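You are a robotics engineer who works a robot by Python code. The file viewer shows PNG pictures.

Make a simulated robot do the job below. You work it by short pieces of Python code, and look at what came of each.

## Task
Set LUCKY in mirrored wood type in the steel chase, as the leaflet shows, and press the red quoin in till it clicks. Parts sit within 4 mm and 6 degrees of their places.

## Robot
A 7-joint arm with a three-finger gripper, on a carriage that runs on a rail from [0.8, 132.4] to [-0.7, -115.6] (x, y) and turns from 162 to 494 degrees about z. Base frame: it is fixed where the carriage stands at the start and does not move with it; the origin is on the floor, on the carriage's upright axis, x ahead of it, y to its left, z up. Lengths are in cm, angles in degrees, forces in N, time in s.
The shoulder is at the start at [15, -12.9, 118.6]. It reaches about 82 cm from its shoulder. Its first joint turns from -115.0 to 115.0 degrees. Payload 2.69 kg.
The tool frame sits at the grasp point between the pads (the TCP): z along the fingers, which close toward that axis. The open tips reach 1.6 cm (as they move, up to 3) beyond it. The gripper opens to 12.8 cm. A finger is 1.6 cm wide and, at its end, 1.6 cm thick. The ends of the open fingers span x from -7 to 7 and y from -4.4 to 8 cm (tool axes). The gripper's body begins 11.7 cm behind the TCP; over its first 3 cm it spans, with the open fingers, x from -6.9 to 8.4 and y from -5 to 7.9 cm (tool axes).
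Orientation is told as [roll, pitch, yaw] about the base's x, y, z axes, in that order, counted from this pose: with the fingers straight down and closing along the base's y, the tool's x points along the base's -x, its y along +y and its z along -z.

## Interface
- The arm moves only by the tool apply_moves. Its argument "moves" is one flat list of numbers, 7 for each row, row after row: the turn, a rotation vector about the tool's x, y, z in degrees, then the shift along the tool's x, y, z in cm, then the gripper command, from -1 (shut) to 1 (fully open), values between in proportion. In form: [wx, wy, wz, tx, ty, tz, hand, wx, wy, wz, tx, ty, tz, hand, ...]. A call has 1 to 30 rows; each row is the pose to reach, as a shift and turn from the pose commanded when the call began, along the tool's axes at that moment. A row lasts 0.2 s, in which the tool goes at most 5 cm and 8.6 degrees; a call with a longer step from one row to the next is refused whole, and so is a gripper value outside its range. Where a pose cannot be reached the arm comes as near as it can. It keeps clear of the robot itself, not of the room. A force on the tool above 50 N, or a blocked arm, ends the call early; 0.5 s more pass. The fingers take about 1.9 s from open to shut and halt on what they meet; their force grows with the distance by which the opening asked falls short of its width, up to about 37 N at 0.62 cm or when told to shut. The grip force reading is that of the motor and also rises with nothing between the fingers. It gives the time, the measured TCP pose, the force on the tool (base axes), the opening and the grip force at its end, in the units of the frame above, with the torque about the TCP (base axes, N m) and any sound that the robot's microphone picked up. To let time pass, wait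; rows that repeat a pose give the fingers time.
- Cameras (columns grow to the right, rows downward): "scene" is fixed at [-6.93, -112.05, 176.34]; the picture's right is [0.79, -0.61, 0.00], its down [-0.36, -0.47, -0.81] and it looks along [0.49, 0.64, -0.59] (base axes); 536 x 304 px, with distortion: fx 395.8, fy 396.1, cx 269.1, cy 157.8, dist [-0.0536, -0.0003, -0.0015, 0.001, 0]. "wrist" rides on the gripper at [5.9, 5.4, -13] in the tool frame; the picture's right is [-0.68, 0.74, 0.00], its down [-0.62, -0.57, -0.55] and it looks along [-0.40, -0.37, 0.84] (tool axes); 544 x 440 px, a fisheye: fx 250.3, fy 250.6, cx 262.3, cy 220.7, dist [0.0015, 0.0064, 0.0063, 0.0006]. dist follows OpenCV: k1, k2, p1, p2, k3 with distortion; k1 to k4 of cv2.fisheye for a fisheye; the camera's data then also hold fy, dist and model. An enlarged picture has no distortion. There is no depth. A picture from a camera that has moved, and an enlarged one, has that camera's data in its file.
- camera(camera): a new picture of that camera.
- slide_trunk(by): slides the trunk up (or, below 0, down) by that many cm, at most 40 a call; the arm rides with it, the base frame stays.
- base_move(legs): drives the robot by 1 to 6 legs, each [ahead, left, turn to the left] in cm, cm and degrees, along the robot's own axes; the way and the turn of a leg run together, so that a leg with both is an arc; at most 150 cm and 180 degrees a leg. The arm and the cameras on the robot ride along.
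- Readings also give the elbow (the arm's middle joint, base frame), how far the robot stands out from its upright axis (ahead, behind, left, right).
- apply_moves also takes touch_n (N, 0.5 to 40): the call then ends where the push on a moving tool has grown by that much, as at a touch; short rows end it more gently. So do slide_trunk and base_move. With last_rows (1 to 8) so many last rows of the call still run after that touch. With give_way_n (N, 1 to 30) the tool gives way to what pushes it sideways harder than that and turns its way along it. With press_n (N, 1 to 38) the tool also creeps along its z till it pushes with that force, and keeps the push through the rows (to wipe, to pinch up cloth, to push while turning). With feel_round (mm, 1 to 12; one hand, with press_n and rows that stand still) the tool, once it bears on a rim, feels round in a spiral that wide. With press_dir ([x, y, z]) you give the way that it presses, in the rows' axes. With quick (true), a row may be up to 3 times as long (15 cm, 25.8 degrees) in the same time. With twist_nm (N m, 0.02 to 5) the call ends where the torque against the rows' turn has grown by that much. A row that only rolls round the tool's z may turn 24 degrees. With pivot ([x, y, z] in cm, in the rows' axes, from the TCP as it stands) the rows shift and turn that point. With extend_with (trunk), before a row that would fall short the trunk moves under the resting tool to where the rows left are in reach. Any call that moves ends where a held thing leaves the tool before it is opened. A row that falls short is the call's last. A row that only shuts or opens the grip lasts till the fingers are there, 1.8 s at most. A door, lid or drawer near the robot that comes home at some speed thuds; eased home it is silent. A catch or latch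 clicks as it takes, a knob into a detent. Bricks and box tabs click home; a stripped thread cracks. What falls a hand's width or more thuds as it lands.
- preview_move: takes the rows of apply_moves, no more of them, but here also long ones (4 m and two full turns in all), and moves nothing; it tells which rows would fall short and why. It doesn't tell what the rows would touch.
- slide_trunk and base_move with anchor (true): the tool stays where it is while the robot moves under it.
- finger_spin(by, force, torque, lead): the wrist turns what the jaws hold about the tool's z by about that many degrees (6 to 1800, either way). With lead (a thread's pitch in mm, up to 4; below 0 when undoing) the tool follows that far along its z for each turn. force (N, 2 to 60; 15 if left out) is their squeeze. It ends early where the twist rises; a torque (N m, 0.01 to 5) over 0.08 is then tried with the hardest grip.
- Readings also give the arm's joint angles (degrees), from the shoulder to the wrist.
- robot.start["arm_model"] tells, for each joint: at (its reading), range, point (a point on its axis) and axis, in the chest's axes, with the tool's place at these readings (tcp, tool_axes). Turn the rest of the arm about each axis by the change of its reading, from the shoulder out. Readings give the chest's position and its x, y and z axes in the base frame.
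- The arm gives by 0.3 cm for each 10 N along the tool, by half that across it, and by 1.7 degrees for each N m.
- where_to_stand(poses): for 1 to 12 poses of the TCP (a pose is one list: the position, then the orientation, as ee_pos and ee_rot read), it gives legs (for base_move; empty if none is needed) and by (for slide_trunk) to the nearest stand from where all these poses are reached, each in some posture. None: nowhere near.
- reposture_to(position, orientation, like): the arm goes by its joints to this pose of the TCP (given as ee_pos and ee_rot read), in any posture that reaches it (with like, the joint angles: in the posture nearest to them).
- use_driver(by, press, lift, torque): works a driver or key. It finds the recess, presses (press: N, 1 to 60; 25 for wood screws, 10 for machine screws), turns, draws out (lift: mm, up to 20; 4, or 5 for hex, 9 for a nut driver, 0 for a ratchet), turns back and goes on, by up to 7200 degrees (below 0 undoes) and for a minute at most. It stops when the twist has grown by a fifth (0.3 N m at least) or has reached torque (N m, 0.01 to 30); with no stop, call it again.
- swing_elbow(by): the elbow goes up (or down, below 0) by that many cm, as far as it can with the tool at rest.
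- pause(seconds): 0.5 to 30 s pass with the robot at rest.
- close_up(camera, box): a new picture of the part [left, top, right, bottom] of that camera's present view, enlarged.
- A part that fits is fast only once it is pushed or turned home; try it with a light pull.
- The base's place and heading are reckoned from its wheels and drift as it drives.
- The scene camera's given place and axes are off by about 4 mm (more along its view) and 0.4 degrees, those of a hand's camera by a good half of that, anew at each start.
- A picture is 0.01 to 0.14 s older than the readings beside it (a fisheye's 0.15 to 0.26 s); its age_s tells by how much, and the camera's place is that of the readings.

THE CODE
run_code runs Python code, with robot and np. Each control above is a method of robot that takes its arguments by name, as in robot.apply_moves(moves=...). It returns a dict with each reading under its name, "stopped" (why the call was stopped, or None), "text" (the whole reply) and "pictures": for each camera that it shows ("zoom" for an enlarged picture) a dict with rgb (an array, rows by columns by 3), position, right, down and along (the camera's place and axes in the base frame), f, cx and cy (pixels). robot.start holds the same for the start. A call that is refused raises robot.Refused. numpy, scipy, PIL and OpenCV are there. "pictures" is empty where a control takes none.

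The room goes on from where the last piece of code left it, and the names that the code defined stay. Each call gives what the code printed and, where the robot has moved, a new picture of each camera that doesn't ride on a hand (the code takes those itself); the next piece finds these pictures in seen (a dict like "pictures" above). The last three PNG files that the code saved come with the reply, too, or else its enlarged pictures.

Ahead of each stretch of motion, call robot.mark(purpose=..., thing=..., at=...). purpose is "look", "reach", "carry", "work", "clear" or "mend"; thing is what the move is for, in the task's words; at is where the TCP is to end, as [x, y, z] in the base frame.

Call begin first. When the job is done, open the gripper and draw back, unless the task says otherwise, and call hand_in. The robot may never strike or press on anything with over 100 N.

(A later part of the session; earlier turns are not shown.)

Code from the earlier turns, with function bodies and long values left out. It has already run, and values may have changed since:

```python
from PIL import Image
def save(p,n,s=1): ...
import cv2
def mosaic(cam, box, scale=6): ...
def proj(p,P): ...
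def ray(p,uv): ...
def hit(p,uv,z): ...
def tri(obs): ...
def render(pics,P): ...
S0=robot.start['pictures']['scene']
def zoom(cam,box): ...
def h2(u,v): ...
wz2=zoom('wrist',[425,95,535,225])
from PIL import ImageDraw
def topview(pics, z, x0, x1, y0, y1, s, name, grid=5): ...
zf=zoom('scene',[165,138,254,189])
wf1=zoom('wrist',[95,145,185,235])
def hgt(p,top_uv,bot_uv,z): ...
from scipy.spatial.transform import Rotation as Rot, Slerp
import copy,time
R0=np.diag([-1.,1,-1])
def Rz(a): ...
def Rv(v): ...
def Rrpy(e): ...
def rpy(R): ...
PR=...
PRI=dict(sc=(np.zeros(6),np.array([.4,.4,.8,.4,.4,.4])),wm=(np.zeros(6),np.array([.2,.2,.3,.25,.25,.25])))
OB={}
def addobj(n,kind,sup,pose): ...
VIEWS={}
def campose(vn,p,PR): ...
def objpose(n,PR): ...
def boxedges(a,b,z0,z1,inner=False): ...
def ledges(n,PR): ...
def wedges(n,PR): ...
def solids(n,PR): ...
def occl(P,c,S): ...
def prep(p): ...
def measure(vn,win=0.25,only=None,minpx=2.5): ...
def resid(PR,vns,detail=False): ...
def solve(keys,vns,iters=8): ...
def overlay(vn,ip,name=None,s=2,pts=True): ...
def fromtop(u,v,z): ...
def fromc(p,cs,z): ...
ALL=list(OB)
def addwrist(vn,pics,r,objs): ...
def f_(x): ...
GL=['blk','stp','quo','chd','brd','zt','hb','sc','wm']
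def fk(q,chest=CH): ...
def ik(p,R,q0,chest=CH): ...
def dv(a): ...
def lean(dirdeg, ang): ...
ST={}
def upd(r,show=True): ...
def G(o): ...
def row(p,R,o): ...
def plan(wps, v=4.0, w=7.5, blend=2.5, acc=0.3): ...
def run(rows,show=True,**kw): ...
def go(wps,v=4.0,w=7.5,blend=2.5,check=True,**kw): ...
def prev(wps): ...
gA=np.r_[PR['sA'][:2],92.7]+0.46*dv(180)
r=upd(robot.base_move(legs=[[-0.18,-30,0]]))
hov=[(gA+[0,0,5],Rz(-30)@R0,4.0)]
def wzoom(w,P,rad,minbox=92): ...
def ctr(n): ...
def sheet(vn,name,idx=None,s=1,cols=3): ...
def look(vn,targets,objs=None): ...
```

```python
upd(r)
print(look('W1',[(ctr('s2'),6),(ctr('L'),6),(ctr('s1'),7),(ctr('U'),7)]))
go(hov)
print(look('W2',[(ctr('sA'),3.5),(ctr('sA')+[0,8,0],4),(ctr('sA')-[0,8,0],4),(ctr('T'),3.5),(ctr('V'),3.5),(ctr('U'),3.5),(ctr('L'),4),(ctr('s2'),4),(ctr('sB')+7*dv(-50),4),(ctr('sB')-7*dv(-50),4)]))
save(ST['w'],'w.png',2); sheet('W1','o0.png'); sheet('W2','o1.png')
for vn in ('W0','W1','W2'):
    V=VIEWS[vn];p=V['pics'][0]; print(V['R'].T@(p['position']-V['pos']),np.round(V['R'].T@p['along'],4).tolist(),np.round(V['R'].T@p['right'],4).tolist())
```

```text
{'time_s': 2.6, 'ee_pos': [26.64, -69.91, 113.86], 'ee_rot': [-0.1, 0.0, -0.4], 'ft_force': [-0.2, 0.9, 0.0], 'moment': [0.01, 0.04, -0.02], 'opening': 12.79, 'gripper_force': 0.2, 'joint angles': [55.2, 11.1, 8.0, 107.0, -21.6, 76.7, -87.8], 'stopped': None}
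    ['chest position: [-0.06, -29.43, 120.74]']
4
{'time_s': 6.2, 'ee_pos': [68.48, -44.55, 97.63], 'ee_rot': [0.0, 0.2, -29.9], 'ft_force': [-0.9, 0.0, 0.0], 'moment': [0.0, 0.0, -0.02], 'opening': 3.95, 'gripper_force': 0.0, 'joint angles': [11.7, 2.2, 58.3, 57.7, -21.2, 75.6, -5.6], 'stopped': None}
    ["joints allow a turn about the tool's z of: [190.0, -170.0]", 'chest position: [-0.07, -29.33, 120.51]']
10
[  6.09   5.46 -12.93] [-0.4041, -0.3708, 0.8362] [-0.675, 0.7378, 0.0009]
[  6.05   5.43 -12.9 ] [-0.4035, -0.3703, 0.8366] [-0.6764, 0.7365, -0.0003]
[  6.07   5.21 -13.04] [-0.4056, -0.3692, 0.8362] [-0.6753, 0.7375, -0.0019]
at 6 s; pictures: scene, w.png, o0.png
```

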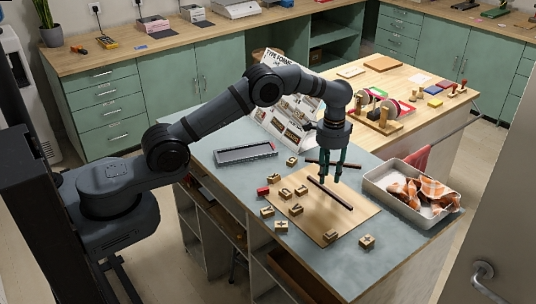

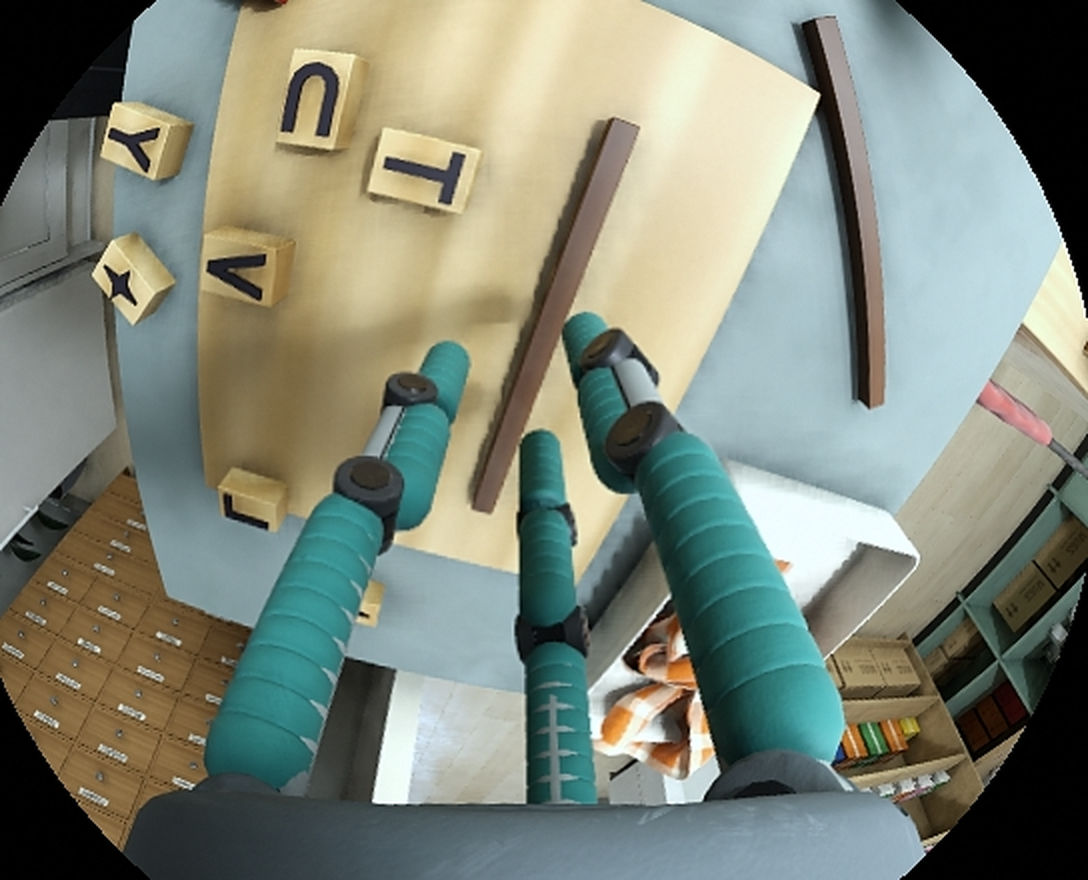

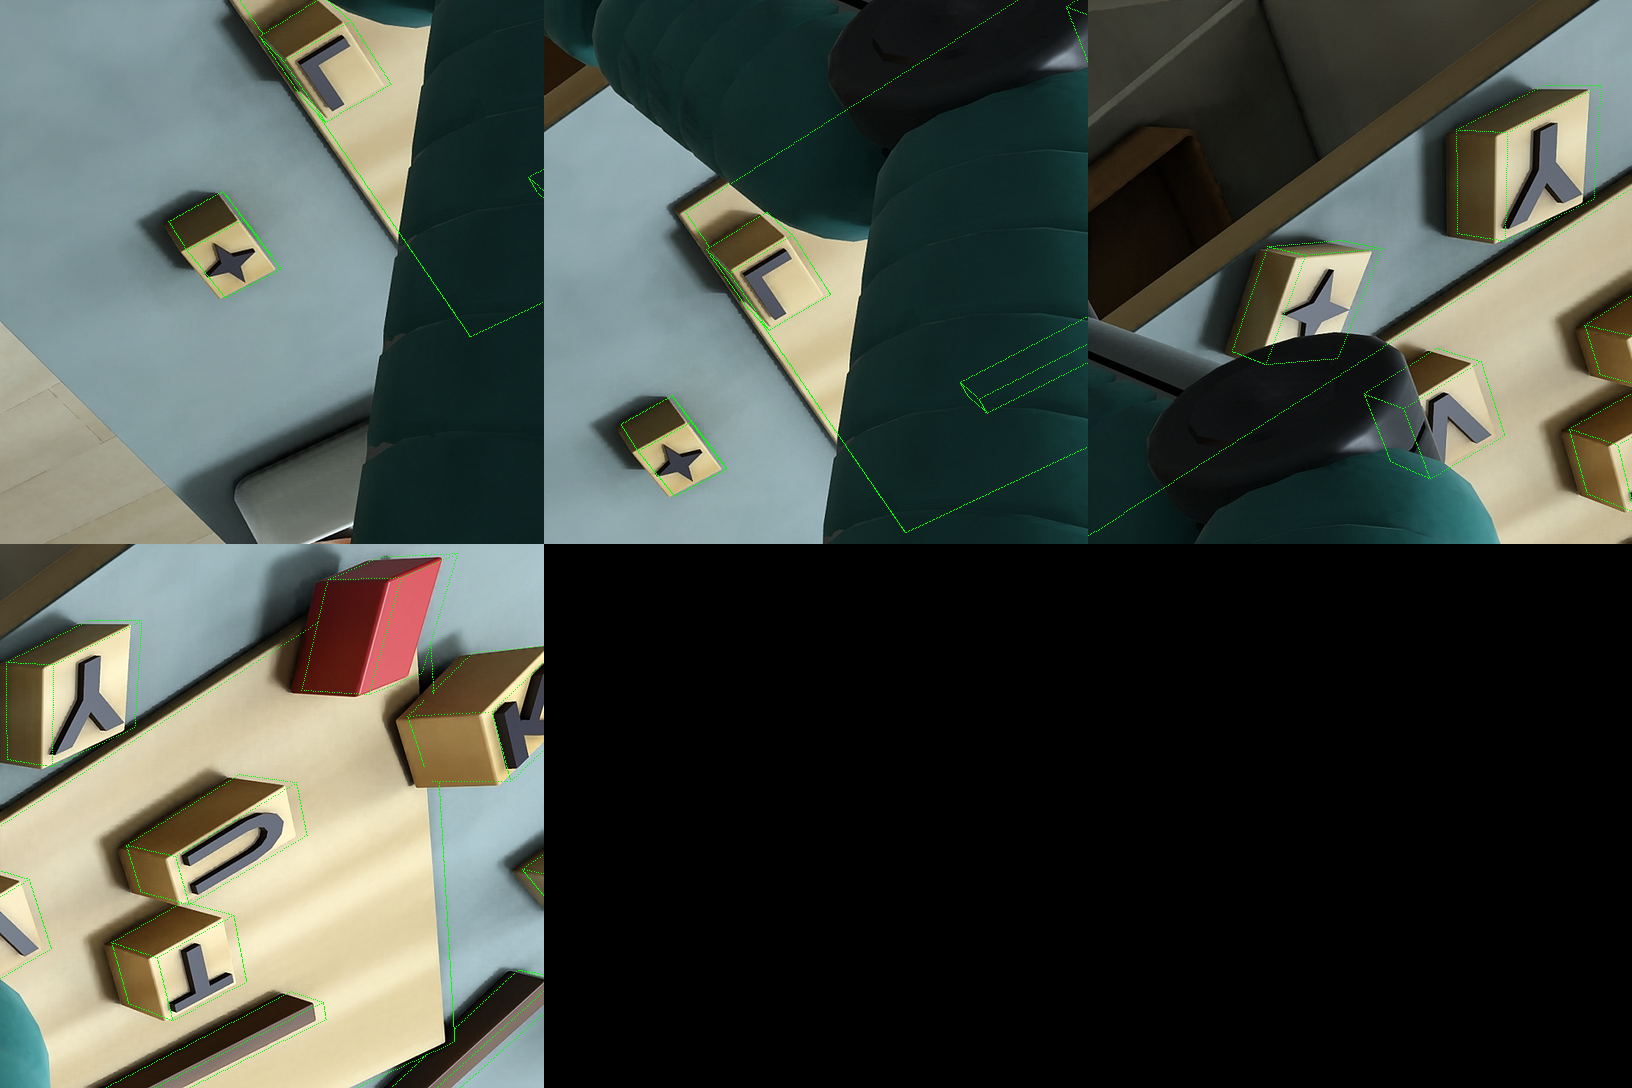

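```python
MC=Rot.from_matrix([VIEWS[v]['R'].T@np.stack([VIEWS[v]['pics'][0][k] for k in('right','down','along')],1) for v in('W0','W1','W2')]).mean().as_matrix()
MP=np.array([5.95,5.39,-12.98])
def fuse(vn):
    V=VIEWS[vn];p=V['pics'][0]; Rc=np.stack([p[k] for k in('right','down','along')],1)@MC.T
    R=Rot.from_matrix([V['R'],Rc]).mean().as_matrix(); V['pos']=(V['pos']+p['position']-R@MP)/2; V['R']=R
    PRI['v_'+vn]=(np.zeros(6),np.array([.07]*3+[.07]*3))
def toolpose(vn,PR):
    V=VIEWS[vn]; e=PR['v_'+vn]; return V['pos']+e[:3],Rv(e[3:])@V['R']
def campose(vn,p,PR):
    V=VIEWS[vn]; q=dict(p)
    if V['cam']=='scene':
        C=np.stack([p['right'],p['down'],p['along']],1); d=PR['sc']; o=p['position']+C@d[:3]; C=C@Rv(d[3:])
    else:
        t,R=toolpose(vn,PR); d=PR['wm']; o=t+R@(MP+MC@d[:3]); C=R@MC@Rv(d[3:])
    q['position']=o;q['right'],q['down'],q['along']=C.T
    return q
for v in('W0','W1','W2'): fuse(v)
PRI['v_W0']=(np.zeros(6),np.array([.5,.5,.07,.07,.07,.4])); PRI['sc']=(np.zeros(6),np.array([.6,.6,.9,.5,.5,.5]))
def look(vn,targets,objs=None):
    w=robot.camera(camera='wrist')['pictures']['wrist']; ST['w']=w
    pics=[wzoom(w,P,rad) for P,rad in targets]; pics=[p for p in pics if p is not None]
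    addwrist(vn,pics,ST['r'],objs or ALL); VIEWS[vn]['full']=w; fuse(vn); return len(pics)
for vn in('W1','W2'):
    sv=PRI['v_'+vn]; PRI['v_'+vn]=(sv[0],sv[1]*10)
    for w_ in (0.8,0.5,0.25,0.12):
        measure(vn,w_); sd,m=solve(['v_'+vn],[vn]); print(vn,PR['v_'+vn],m)
    measure(vn,0.1); PRI['v_'+vn]=sv
VS=['S0','W0','W1','W2']
for it in range(2):
    sd,m=solve(ALL+GL+['v_W0','v_W1','v_W2'],VS); print(m)
    for vn in VS: measure(vn,0.1)
for k in sd: print(k,PR[k],sd[k])
sheet('W2','o1.png')
S0q=campose('S0',S0,PR); uv=proj(S0q,ST['p']-[0,0,0.5]); zf2=zoom('scene',[uv[0]-44.5,uv[1]-25.5,uv[0]+44.5,uv[1]+25.5]); save(zf2,'zf.png',2)
wf2=zoom('wrist',[205,145,325,265]); save(wf2,'wf2.png',2)
```

```text
W1 [-0.01  0.19  0.04  0.14  0.03 -0.06] 0.8401425109488594
W1 [-0.02  0.21  0.03  0.13  0.02 -0.08] 0.7216735564838705
W1 [-0.02  0.21  0.03  0.13  0.02 -0.08] 0.6381522488021176
W1 [-0.02  0.22  0.03  0.12  0.02 -0.09] 0.56836796553249
W2 [ 0.05  0.3   0.15 -0.14  1.49  0.05] 12.170489540871177
W2 [-0.42  0.24  0.22  0.01  0.41 -0.11] 2.2363378141890795
W2 [-0.45  0.24  0.21  0.02  0.34 -0.13] 1.4345292507157883
W2 [-0.45  0.24  0.21  0.02  0.32 -0.13] 1.193279968160037
0.42835541827963985
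0.4276027938721579
chase [ 60.71  -8.62 -19.53] [0.24 0.26 0.13]
board [ 64.22 -44.91  -0.36] [0.18 0.19 0.13]
sA [ 69.24 -44.93  89.6 ] [0.18 0.19 0.13]
sB [ 82.39 -33.78 -50.99] [0.19 0.22 0.13]
Y [  47.34  -39.62 -102.78] [0.19 0.2  0.19]
U [ 57.03 -36.84 181.56] [0.19 0.21 0.18]
T [ 62.25 -38.85 -90.19] [0.19 0.2  0.17]
V [ 54.69 -44.84 -90.58] [0.18 0.19 0.17]
Q [  51.97  -31.32 -107.06] [0.2  0.22 0.28]
L [ 55.4  -59.66 -89.87] [0.17 0.17 0.2 ]
s2 [ 62.53 -67.29 -90.46] [0.16 0.16 0.2 ]
C [ 70.8  -23.94 107.84] [0.21 0.23 0.38]
s1 [ 46.87 -47.09  52.06] [0.18 0.19 0.2 ]
K [ 59.13 -28.23  88.64 -79.64  -3.38 -13.98] [0.21 0.22 0.09 0.34 0.29 0.31]
blk [2.73 3.98 2.07] [0.01 0.01 0.01]
stp [20.85  1.14  1.3 ] [0.05 0.   0.01]
quo [1.49 3.96 2.17] [0.01 0.02 0.01]
chd [21.06  6.65  1.13  0.8   1.1 ] [0.05 0.02 0.01 0.01 0.01]
brd [26.02 32.  ] [0.06 0.08]
zt [88.28] [0.09]
hb [0.59] [0.01]
sc [-0.6   0.02 -0.65 -0.06  0.08  0.42] [0.23 0.16 0.28 0.02 0.1  0.08]
wm [-0.02  0.29 -0.34 -0.04 -0.04 -0.09] [0.18 0.15 0.18 0.04 0.08 0.11]
v_W0 [ 0.1   0.03  0.   -0.02 -0.05  0.16] [0.08 0.09 0.05 0.04 0.05 0.05]
v_W1 [ 0.03 -0.    0.    0.13 -0.08  0.02] [0.07 0.07 0.04 0.04 0.05 0.05]
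v_W2 [-0.03 -0.    0.03 -0.02  0.17 -0.02] [0.07 0.07 0.05 0.05 0.05 0.05]
at 6 s; pictures: zf.png, wf2.png
```

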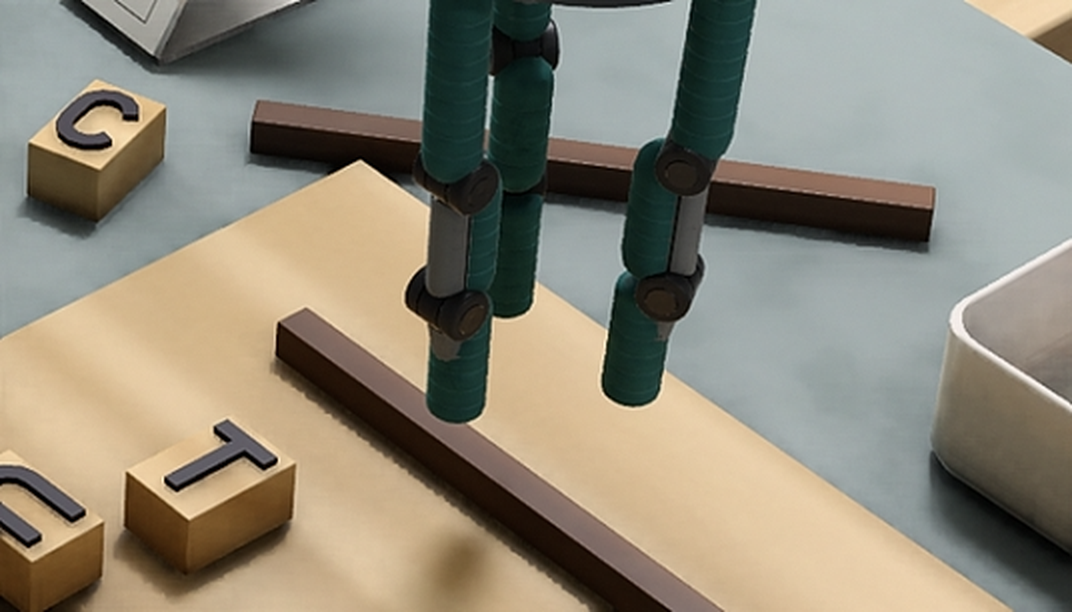

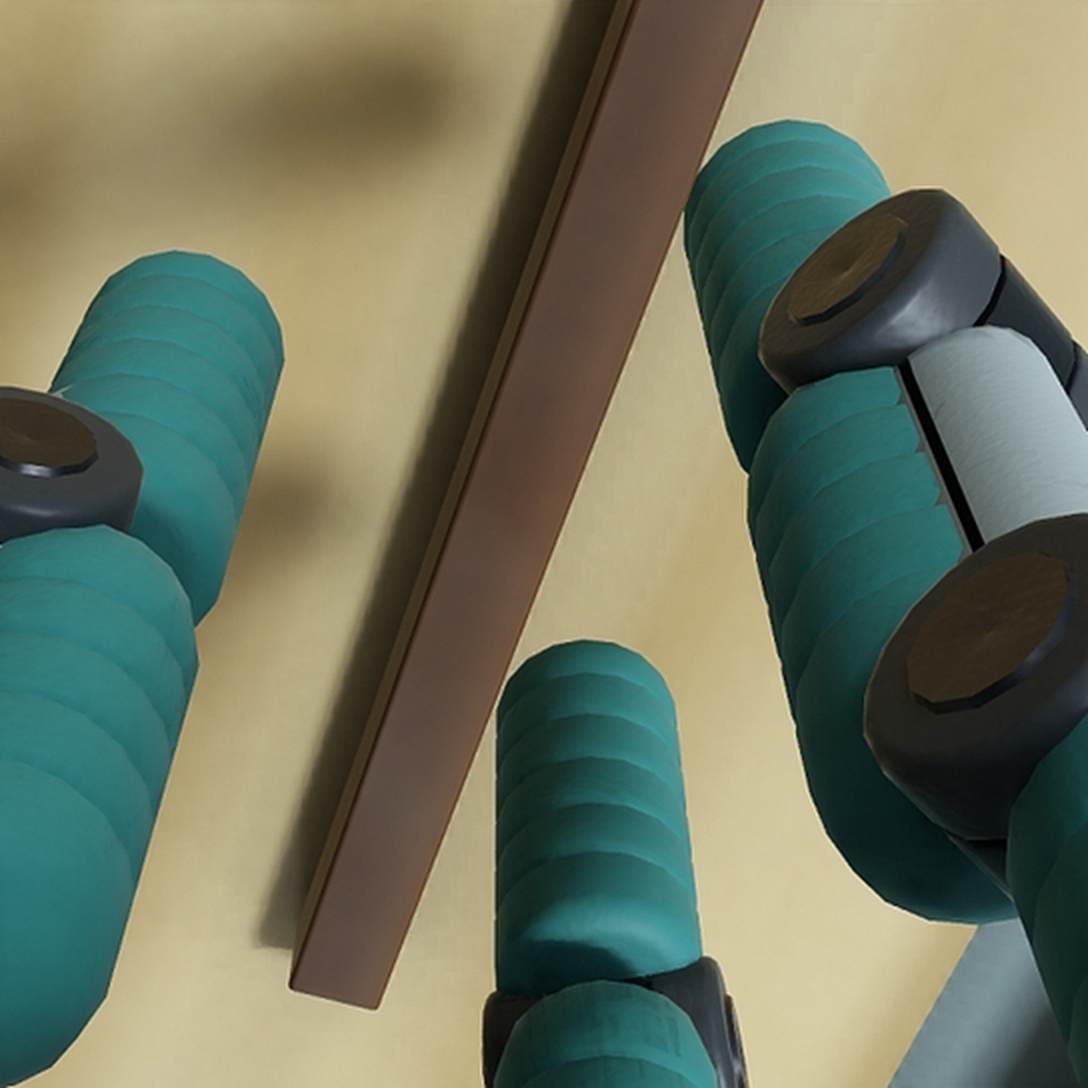

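```python
from scipy.spatial import ConvexHull
FAZ={'A':90,'B':-30,'C':210}
PR['fg']=np.array([0.8,0.25]) # radius, end rounding
PR['f0']=np.array([7.2,1.6]); PRI['f0']=(np.array([7.2,1.6]),np.array([.03,.06]))
PR['f2']=np.array([2.775,2.9]); PRI['f2']=(np.array([2.775,2.9]),np.array([.08,.3]))
PRI['fg']=(np.array([.8,.25]),np.array([.02,.1]))
FO=[]
def fsil(vn,tv,p,fk_,fn,PR,L=1.9):
    a,e=PR['fg']; r_,zt=PR[fk_]; c=r_*dv(FAZ[fn]); th=np.linspace(0,2*np.pi,48,endpoint=False); P=[]
    for rr,z in [(a,zt-L)]+[(a-e+e*np.cos(t),zt-e+e*np.sin(t)) for t in np.linspace(0,np.pi/2,7)]:
        P.append(np.stack([c[0]+rr*np.cos(th),c[1]+rr*np.sin(th),np.full(48,z)],1))
    t,R=toolpose(tv,PR); uv=proj(campose(vn,p,PR),np.concatenate(P)@R.T+t); H=ConvexHull(uv); out=[]
    for (i,j),eq in zip(H.simplices,H.equations):
        if i<48 and j<48: continue
        k=max(1,int(np.linalg.norm(uv[i]-uv[j])/4))
        for s in (np.arange(k)+.5)/k: out.append([*(uv[i]*(1-s)+uv[j]*s),*eq[:2]])
    return np.array(out)
def fmeas(vn,tv,p,fk_,fn,W):
    prep(p); o=[];h,w=p['g'].shape[:2]
    for u,v,nx,ny in fsil(vn,tv,p,fk_,fn,PR):
        if not(W<u<w-W and W<v<h-W): continue
        s=np.arange(-W,W+.01,.25); pr=cv2.remap(p['g'],(u+s*nx).astype('f4')[None],(v+s*ny).astype('f4')[None],cv2.INTER_LINEAR)[0]
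        gn=pr[:,0]/(pr[:,1]+3)
        if gn[0]>0.62 or gn[-1]<0.75: continue
        c=np.argmax(gn>0.66); gr=np.r_[0,0,np.linalg.norm(pr[4:]-pr[:-4],axis=1),0,0]*(abs(s-s[c])<1.6); j=np.argmax(gr); o.append([u+s[j]*nx,v+s[j]*ny])
    return (vn,tv,p,fk_,fn,np.array(o))
def fres(PR):
    out=[]
    for vn,tv,p,fk_,fn,uv in FO:
        if len(uv)==0: continue
        q=campose(vn,p,PR); t,R=toolpose(tv,PR); a,e=PR['fg']; r_,zt=PR[fk_]; c=r_*dv(FAZ[fn])+[0,0,zt-e]
        D=((uv[:,0]-q['cx'])/q['f'])[:,None]*q['right']+((uv[:,1]-q['cy'])/q['f'])[:,None]*q['down']+q['along']; D=D@R; D/=np.linalg.norm(D,axis=1)[:,None]
        o=(q['position']-t)@R-c; d0=np.linalg.norm(o); lo=np.full(len(D),d0-4);hi=lo+8
        def sdf(s):
            X=o+s[:,None]*D; x=np.hypot(X[:,0],X[:,1])-(a-e); z=X[:,2]
            return np.hypot(np.maximum(x,0),np.maximum(z,0))+np.minimum(np.maximum(x,z),0)-e
        for i in range(22):
            m=(lo+hi)/2; b=sdf(m+1e-6)>sdf(m-1e-6); hi=np.where(b,m,hi); lo=np.where(b,lo,m)
        out.append(sdf(lo)/np.hypot(0.015,0.7*d0/q['f']))
    return np.concatenate(out) if out else np.zeros(0)
resid0=resid
USEF=[False]
def resid(PR,vns,detail=False):
    r=resid0(PR,vns,detail)
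    return r if (detail or not USEF[0]) else np.r_[r,fres(PR)]
import glob
wfC=None
FL=[('W0','W0',wf1,'f0','B'),('W0','W0',wz2,'f0','A'),('S0','W0',zf,'f0','C'),('S0','W0',zf,'f0','A')]+[('W2','W2',wf2,'f2',f) for f in 'ABC']+[('S0','W2',zf2,'f2',f) for f in 'ABC']
USEF[0]=True
for Wc in (0.5,0.25,0.12):
    FO[:]=[fmeas(*x,max(3,Wc*x[2]['f']/(15 if x[0]!='S0' else 110))) for x in FL]; print([len(f[-1]) for f in FO],np.median(abs(fres(PR))))
    sd,m=solve(ALL+GL+['v_W0','v_W1','v_W2','fg','f0','f2'],VS,iters=12); print(m,np.median(abs(fres(PR))))
for k in sd: print(k,PR[k],sd[k])
USEF[0]=False
def fov(p,name):
    im=Image.fromarray(p['rgb']).resize((p['rgb'].shape[1]*2,p['rgb'].shape[0]*2),Image.LANCZOS); d=ImageDraw.Draw(im)
    for x in FO:
        if x[2] is p:
            for u,v in fsil(*x[:5],PR)[:,:2]*2+.5: d.ellipse([u-1,v-1,u+1,v+1],fill=(255,0,0))
    im.save(name)
fov(zf2,'zf.png');fov(wf2,'wf2.png')
```

```text
[60, 30, 44, 34, 37, 48, 53, 36, 41, 42] 4.205007032612548
0.42098073058046404 0.48065648602382927
[65, 30, 44, 34, 38, 50, 55, 28, 41, 42] 0.5073419025987628
0.42312247220138877 0.516910563405689
[64, 30, 44, 34, 33, 50, 55, 25, 26, 21] 0.45292782666935866
0.4213394885390364 0.44492271872595646
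chase [ 60.78  -8.67 -19.52] [0.08 0.1  0.08]
board [ 64.28 -44.91  -0.38] [0.06 0.06 0.07]
sA [ 69.3  -44.93  89.58] [0.06 0.06 0.07]
sB [ 82.44 -33.79 -51.02] [0.08 0.08 0.07]
Y [  47.41  -39.61 -102.8 ] [0.05 0.06 0.16]
U [ 57.1  -36.84 181.57] [0.06 0.06 0.15]
T [ 62.31 -38.85 -90.19] [0.06 0.06 0.14]
V [ 54.76 -44.83 -90.64] [0.05 0.05 0.13]
Q [  52.04  -31.33 -107.07] [0.06 0.07 0.26]
L [ 55.47 -59.64 -89.91] [0.05 0.05 0.17]
s2 [ 62.59 -67.26 -90.47] [0.06 0.06 0.17]
C [ 70.86 -23.96 107.89] [0.08 0.08 0.36]
s1 [ 46.95 -47.08  52.02] [0.05 0.05 0.17]
K [ 59.17 -28.35  88.5  -80.53  -2.76 -14.62] [0.07 0.07 0.07 0.29 0.25 0.31]
blk [2.73 3.97 2.06] [0.01 0.01 0.01]
stp [20.84  1.14  1.29] [0.04 0.   0.01]
quo [1.49 3.96 2.16] [0.01 0.01 0.01]
chd [21.04  6.64  1.13  0.81  1.09] [0.04 0.01 0.   0.01 0.01]
brd [26.   31.97] [0.04 0.05]
zt [88.06] [0.07]
hb [0.59] [0.01]
sc [-0.6   0.2  -0.35 -0.06  0.11  0.42] [0.11 0.08 0.18 0.02 0.06 0.04]
wm [ 0.06  0.15 -0.09 -0.05 -0.05 -0.07] [0.02 0.04 0.06 0.04 0.05 0.05]
v_W0 [ 0.12  0.01  0.02 -0.03 -0.06  0.17] [0.06 0.06 0.04 0.04 0.04 0.05]
v_W1 [ 0.05  0.    0.02  0.13 -0.09  0.02] [0.06 0.06 0.04 0.04 0.04 0.05]
v_W2 [-0.04 -0.01  0.07  0.01  0.18 -0.02] [0.06 0.06 0.04 0.04 0.04 0.05]
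fg [0.79 0.25] [0.   0.07]
f0 [7.21 1.53] [0.01 0.05]
f2 [2.79 2.88] [0.01 0.06]
at 6 s; pictures: zf.png, wf2.png
```

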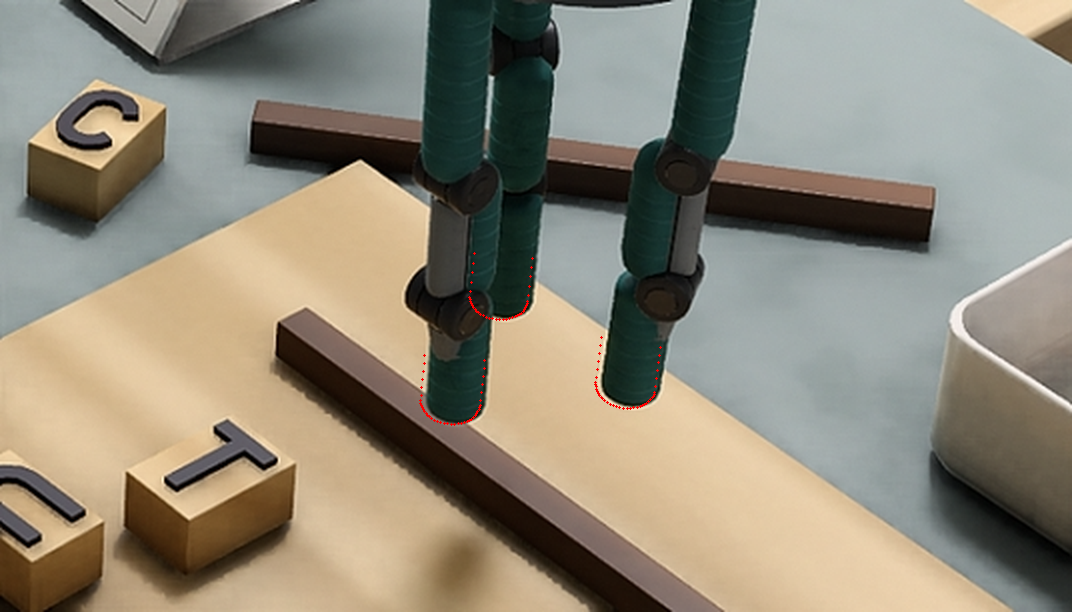

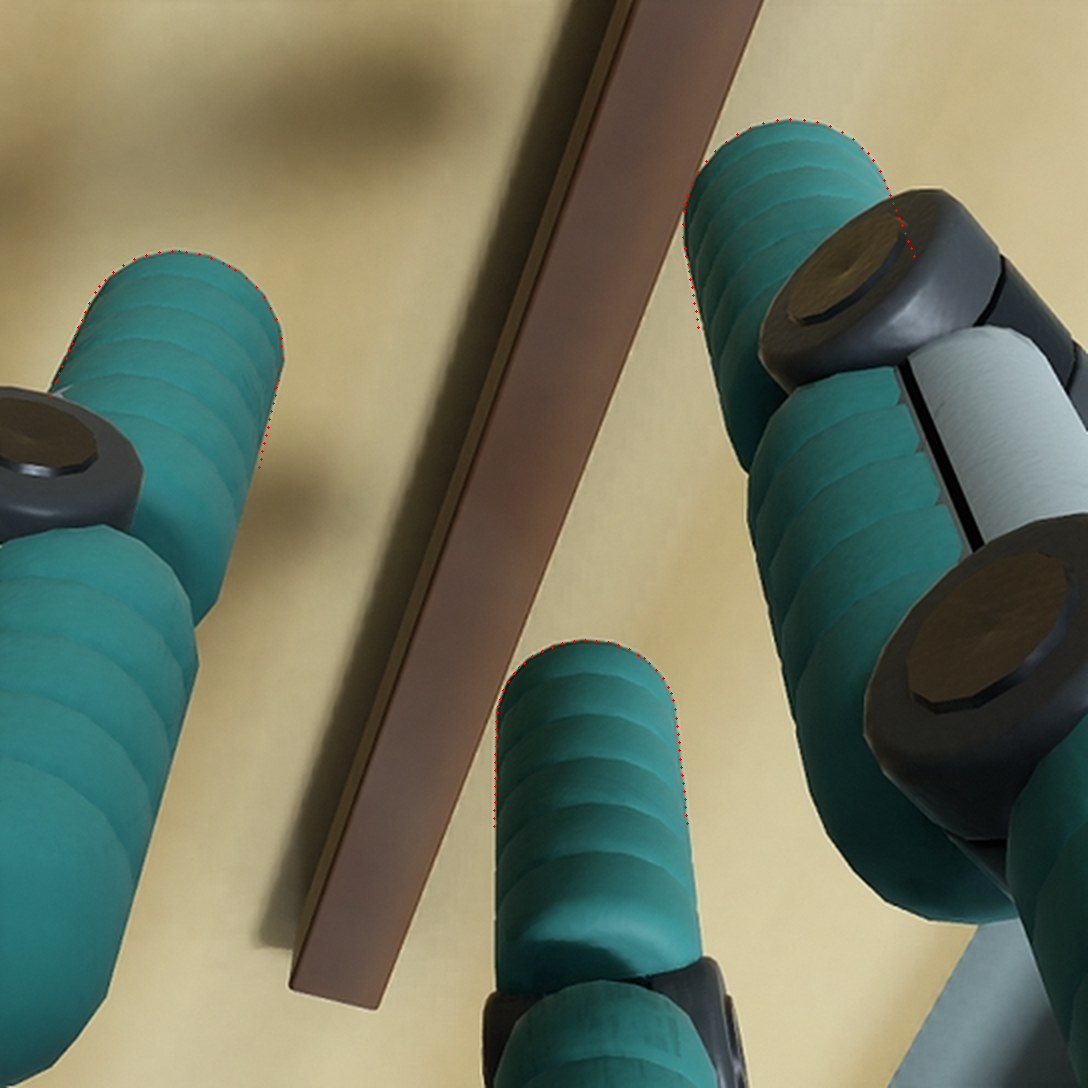

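```python
print(look('W2b',[(ctr('sA'),3.5),(ctr('sA')+[0,8,0],4),(ctr('sA')-[0,8,0],4),(ctr('T'),3.5),(ctr('V'),3.5),(ctr('U'),3.5),(ctr('L'),4),(ctr('Y'),4),(ctr('s1'),4),(ctr('sB')+7*dv(-50),4),(ctr('sB')-7*dv(-50),4)]))
print(VIEWS['W2']['full']['position'],VIEWS['W2b']['full']['position'],[ (p['position'].tolist(),p['age_s']) for p in VIEWS['W2']['pics'][::3]],VIEWS['W2b']['pics'][0]['age_s'])
def locate(vn,keys=(),wins=(0.5,0.3,0.15,0.08),loose=3,show=True):
    sv=PRI['v_'+vn]; PRI['v_'+vn]=(sv[0],sv[1]*loose)
    for w_ in wins:
        measure(vn,w_); sd,m=solve(['v_'+vn]+list(keys),[vn])
    PRI['v_'+vn]=sv; t,R=toolpose(vn,PR)
    if show:
        print(vn,'corr',PR['v_'+vn],'med',round(m,2),'tool',t,rpy(R))
        for k in keys: print('  ',k,PR[k],sd[k])
    return sd
locate('W2');locate('W2b')
d=resid(PR,['W2','W2b','S0'],True)
for k,v in d.items(): print(k,len(v),np.round(np.median(np.abs(v)),3))
```

```text
11
[ 65.85 -37.03 110.69] [ 65.85 -37.03 110.69] [([65.85, -37.03, 110.69], 0.211), ([65.85, -37.03, 110.69], 0.211), ([65.85, -37.03, 110.69], 0.211), ([65.85, -37.03, 110.69], 0.211)] 0.211
W2 corr [-0.04 -0.01  0.07  0.01  0.19 -0.02] med 0.63 tool [ 68.35 -44.6   97.73] [ -0.06   0.34 -29.91]
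W2b corr [-0.04 -0.01  0.07  0.02  0.17 -0.02] med 0.72 tool [ 68.34 -44.61  97.73] [ -0.04   0.32 -29.91]
('W2', 'sA') 153 0.011
('W2', 'board') 59 0.005
('W2', 'U') 122 0.008
('W2', 'T') 104 0.012
('W2', 'V') 112 0.009
('W2', 's1') 32 0.008
('W2', 'Y') 14 0.003
('W2', 'L') 80 0.018
('W2', 's2') 50 0.016
('W2', 'sB') 106 0.006
('W2b', 'sA') 157 0.01
('W2b', 'board') 61 0.008
('W2b', 'U') 116 0.008
('W2b', 'T') 108 0.012
('W2b', 'V') 105 0.011
('W2b', 's1') 119 0.009
('W2b', 'L') 69 0.022
('W2b', 'Y') 119 0.009
('W2b', 'sB') 108 0.007
('S0', 'chase') 397 0.021
('S0', 'board') 219 0.006
('S0', 'C') 145 0.017
('S0', 'K') 140 0.02
('S0', 'sA') 273 0.006
('S0', 'Y') 180 0.009
('S0', 'U') 142 0.028
('S0', 'T') 170 0.02
('S0', 'V') 206 0.008
('S0', 'Q') 87 0.014
('S0', 'L') 88 0.013
('S0', 's2') 92 0.011
('S0', 'sB') 136 0.007
('S0', 's1') 99 0.015
at 6 s; pictures: 077_zoom.png, 078_zoom.png, 079_zoom.png
```

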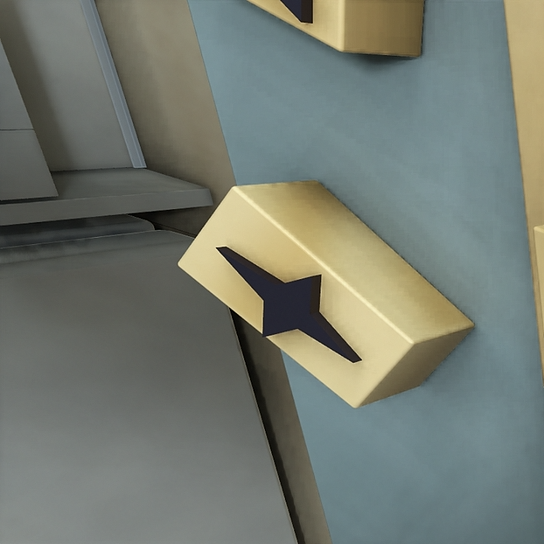

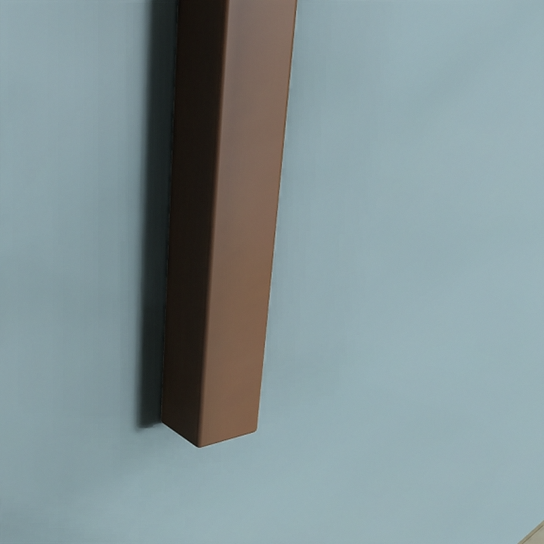

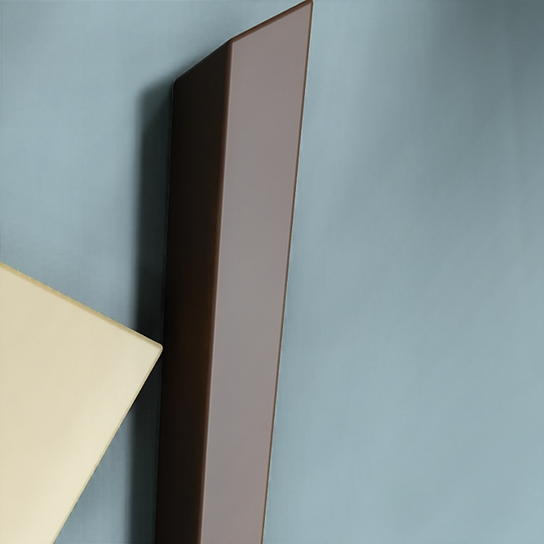

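```python
def usevis(vn): ST['p'],ST['R']=toolpose(vn,PR)
def go(wps,v=4.0,w=7.5,blend=2.5,hold=2,grip=None,**kw):
    rows=plan(wps,v,w,blend)
    if grip is not None: rows+=[rows[-1][:],rows[-1][:6]+[G(grip)]]
    rows+=[rows[-1][:]]*hold
    assert len(rows)<=30,len(rows)
    ST['aim']=(np.array(wps[-1][0],float),wps[-1][1])
    return run(rows,**kw)
usevis('W2'); ST['p']=ST['p']+[0.08,-0.04,0]; ST['R']=Rrpy([0,0.15,-29.9])
yawA=PR['sA'][2]
gA=np.r_[PR['sA'][:2],92.02]+0.45*dv(yawA+90); RA=Rz(yawA-120)@R0
go([(gA+[0,0,2],RA,4.0),(gA,RA,4.0)],v=2,grip=1.7,hold=1)
def sclook(name,P=None,s=2):
    uv=proj(campose('S0',S0,PR),ST['p']-[0,0,2.5] if P is None else P); z=zoom('scene',[uv[0]-44.5,uv[1]-25.5,uv[0]+44.5,uv[1]+25.5]); save(z,name,s); return z
def free(n):
    if OB[n][1]!='free':
        o,R=objpose(n,PR); PR[n]=np.r_[o,PR[n][2],0,0]; OB[n]=(OB[n][0],'free')
PR0=copy.deepcopy(PR); OB0=dict(OB)
look('W3',[(ctr('sA'),3.5),(ctr('sA')+[0,8,0],3.5),(ctr('sA')-[0,8,0],4),(ctr('T'),3.5),(ctr('V'),3.5),(ctr('U'),3.5),(ctr('L'),4),(ctr('sB')+7*dv(-50),4),(ctr('sB')-7*dv(-50),4)])
free('sA'); PRI['sA']=(PR['sA'].copy(),np.array([.3,.3,.1,3,5,1]))
locate('W3',['sA']); sheet('W3','o1.png'); sclook('zf.png');
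```

```text
{'time_s': 8.6, 'ee_pos': [68.78, -44.99, 91.98], 'ee_rot': [0.0, 0.1, -30.4], 'ft_force': [0.3, 0.0, -0.6], 'moment': [-0.01, 0.01, 0.0], 'opening': 1.67, 'gripper_force': 0.0, 'joint angles': [11.4, 2.8, 65.6, 56.2, -18.7, 68.4, -3.1], 'stopped': None}
    ['mean force: [-0.13, 0.17, -0.23]', "joints allow a turn about the tool's z of: [190.0, -170.0]", 'chest position: [-0.1, -29.32, 120.51]']
W3 corr [0.26 0.09 0.01 0.11 0.   0.08] med 0.7 tool [ 68.98 -44.9   92.01] [  0.08   0.13 -30.37]
   sA [ 69.46 -44.93  88.64  88.15   7.04   0.04] [0.04 0.3  0.09 0.29 1.45 0.97]
at 9 s; pictures: scene, o1.png, zf.png
```

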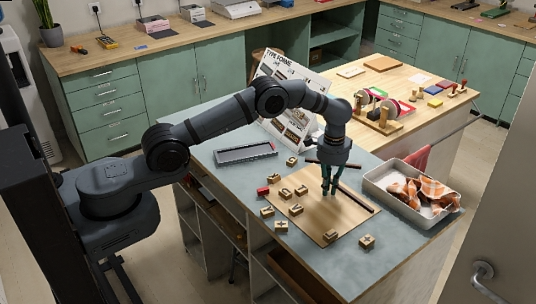

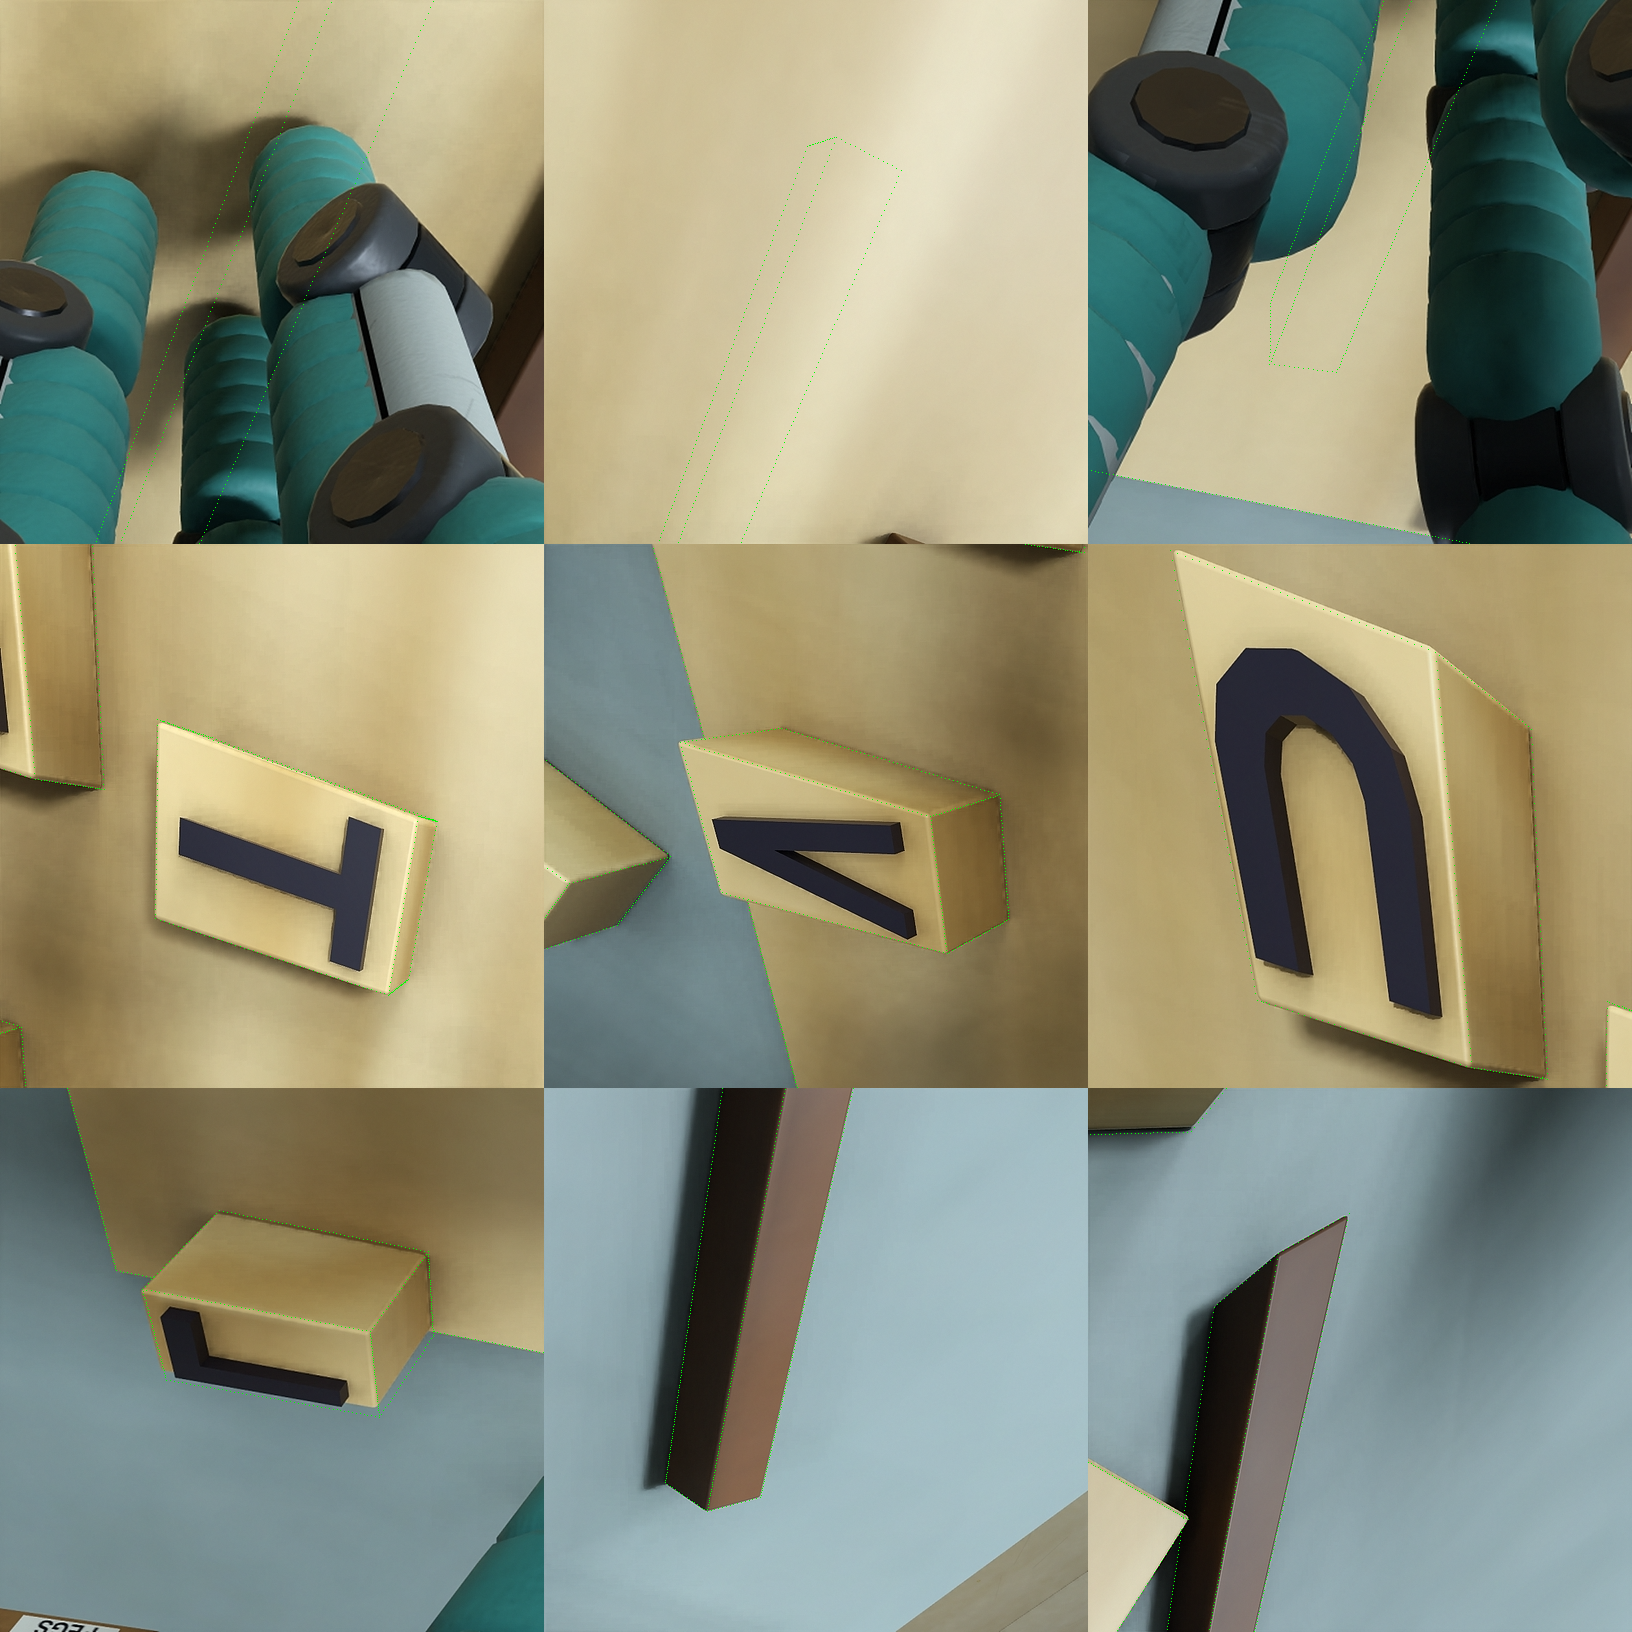

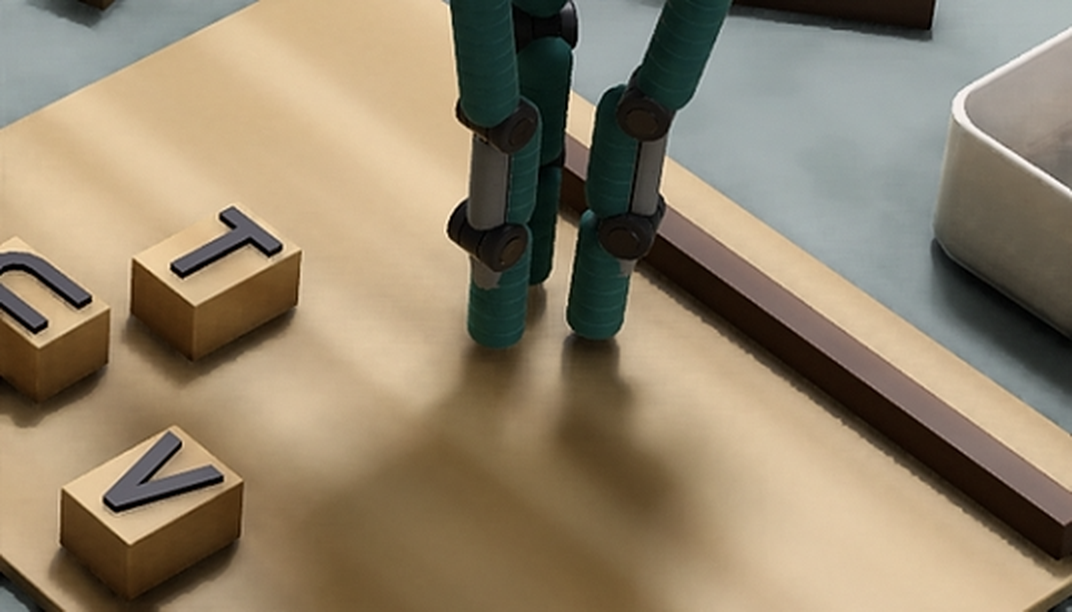

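```python
zA=sclook('zf.png',np.array([74.3,-50,89.5]))
save(ST['w'],'w.png',2)
```

```text
at 9 s; pictures: zf.png, w.png
```

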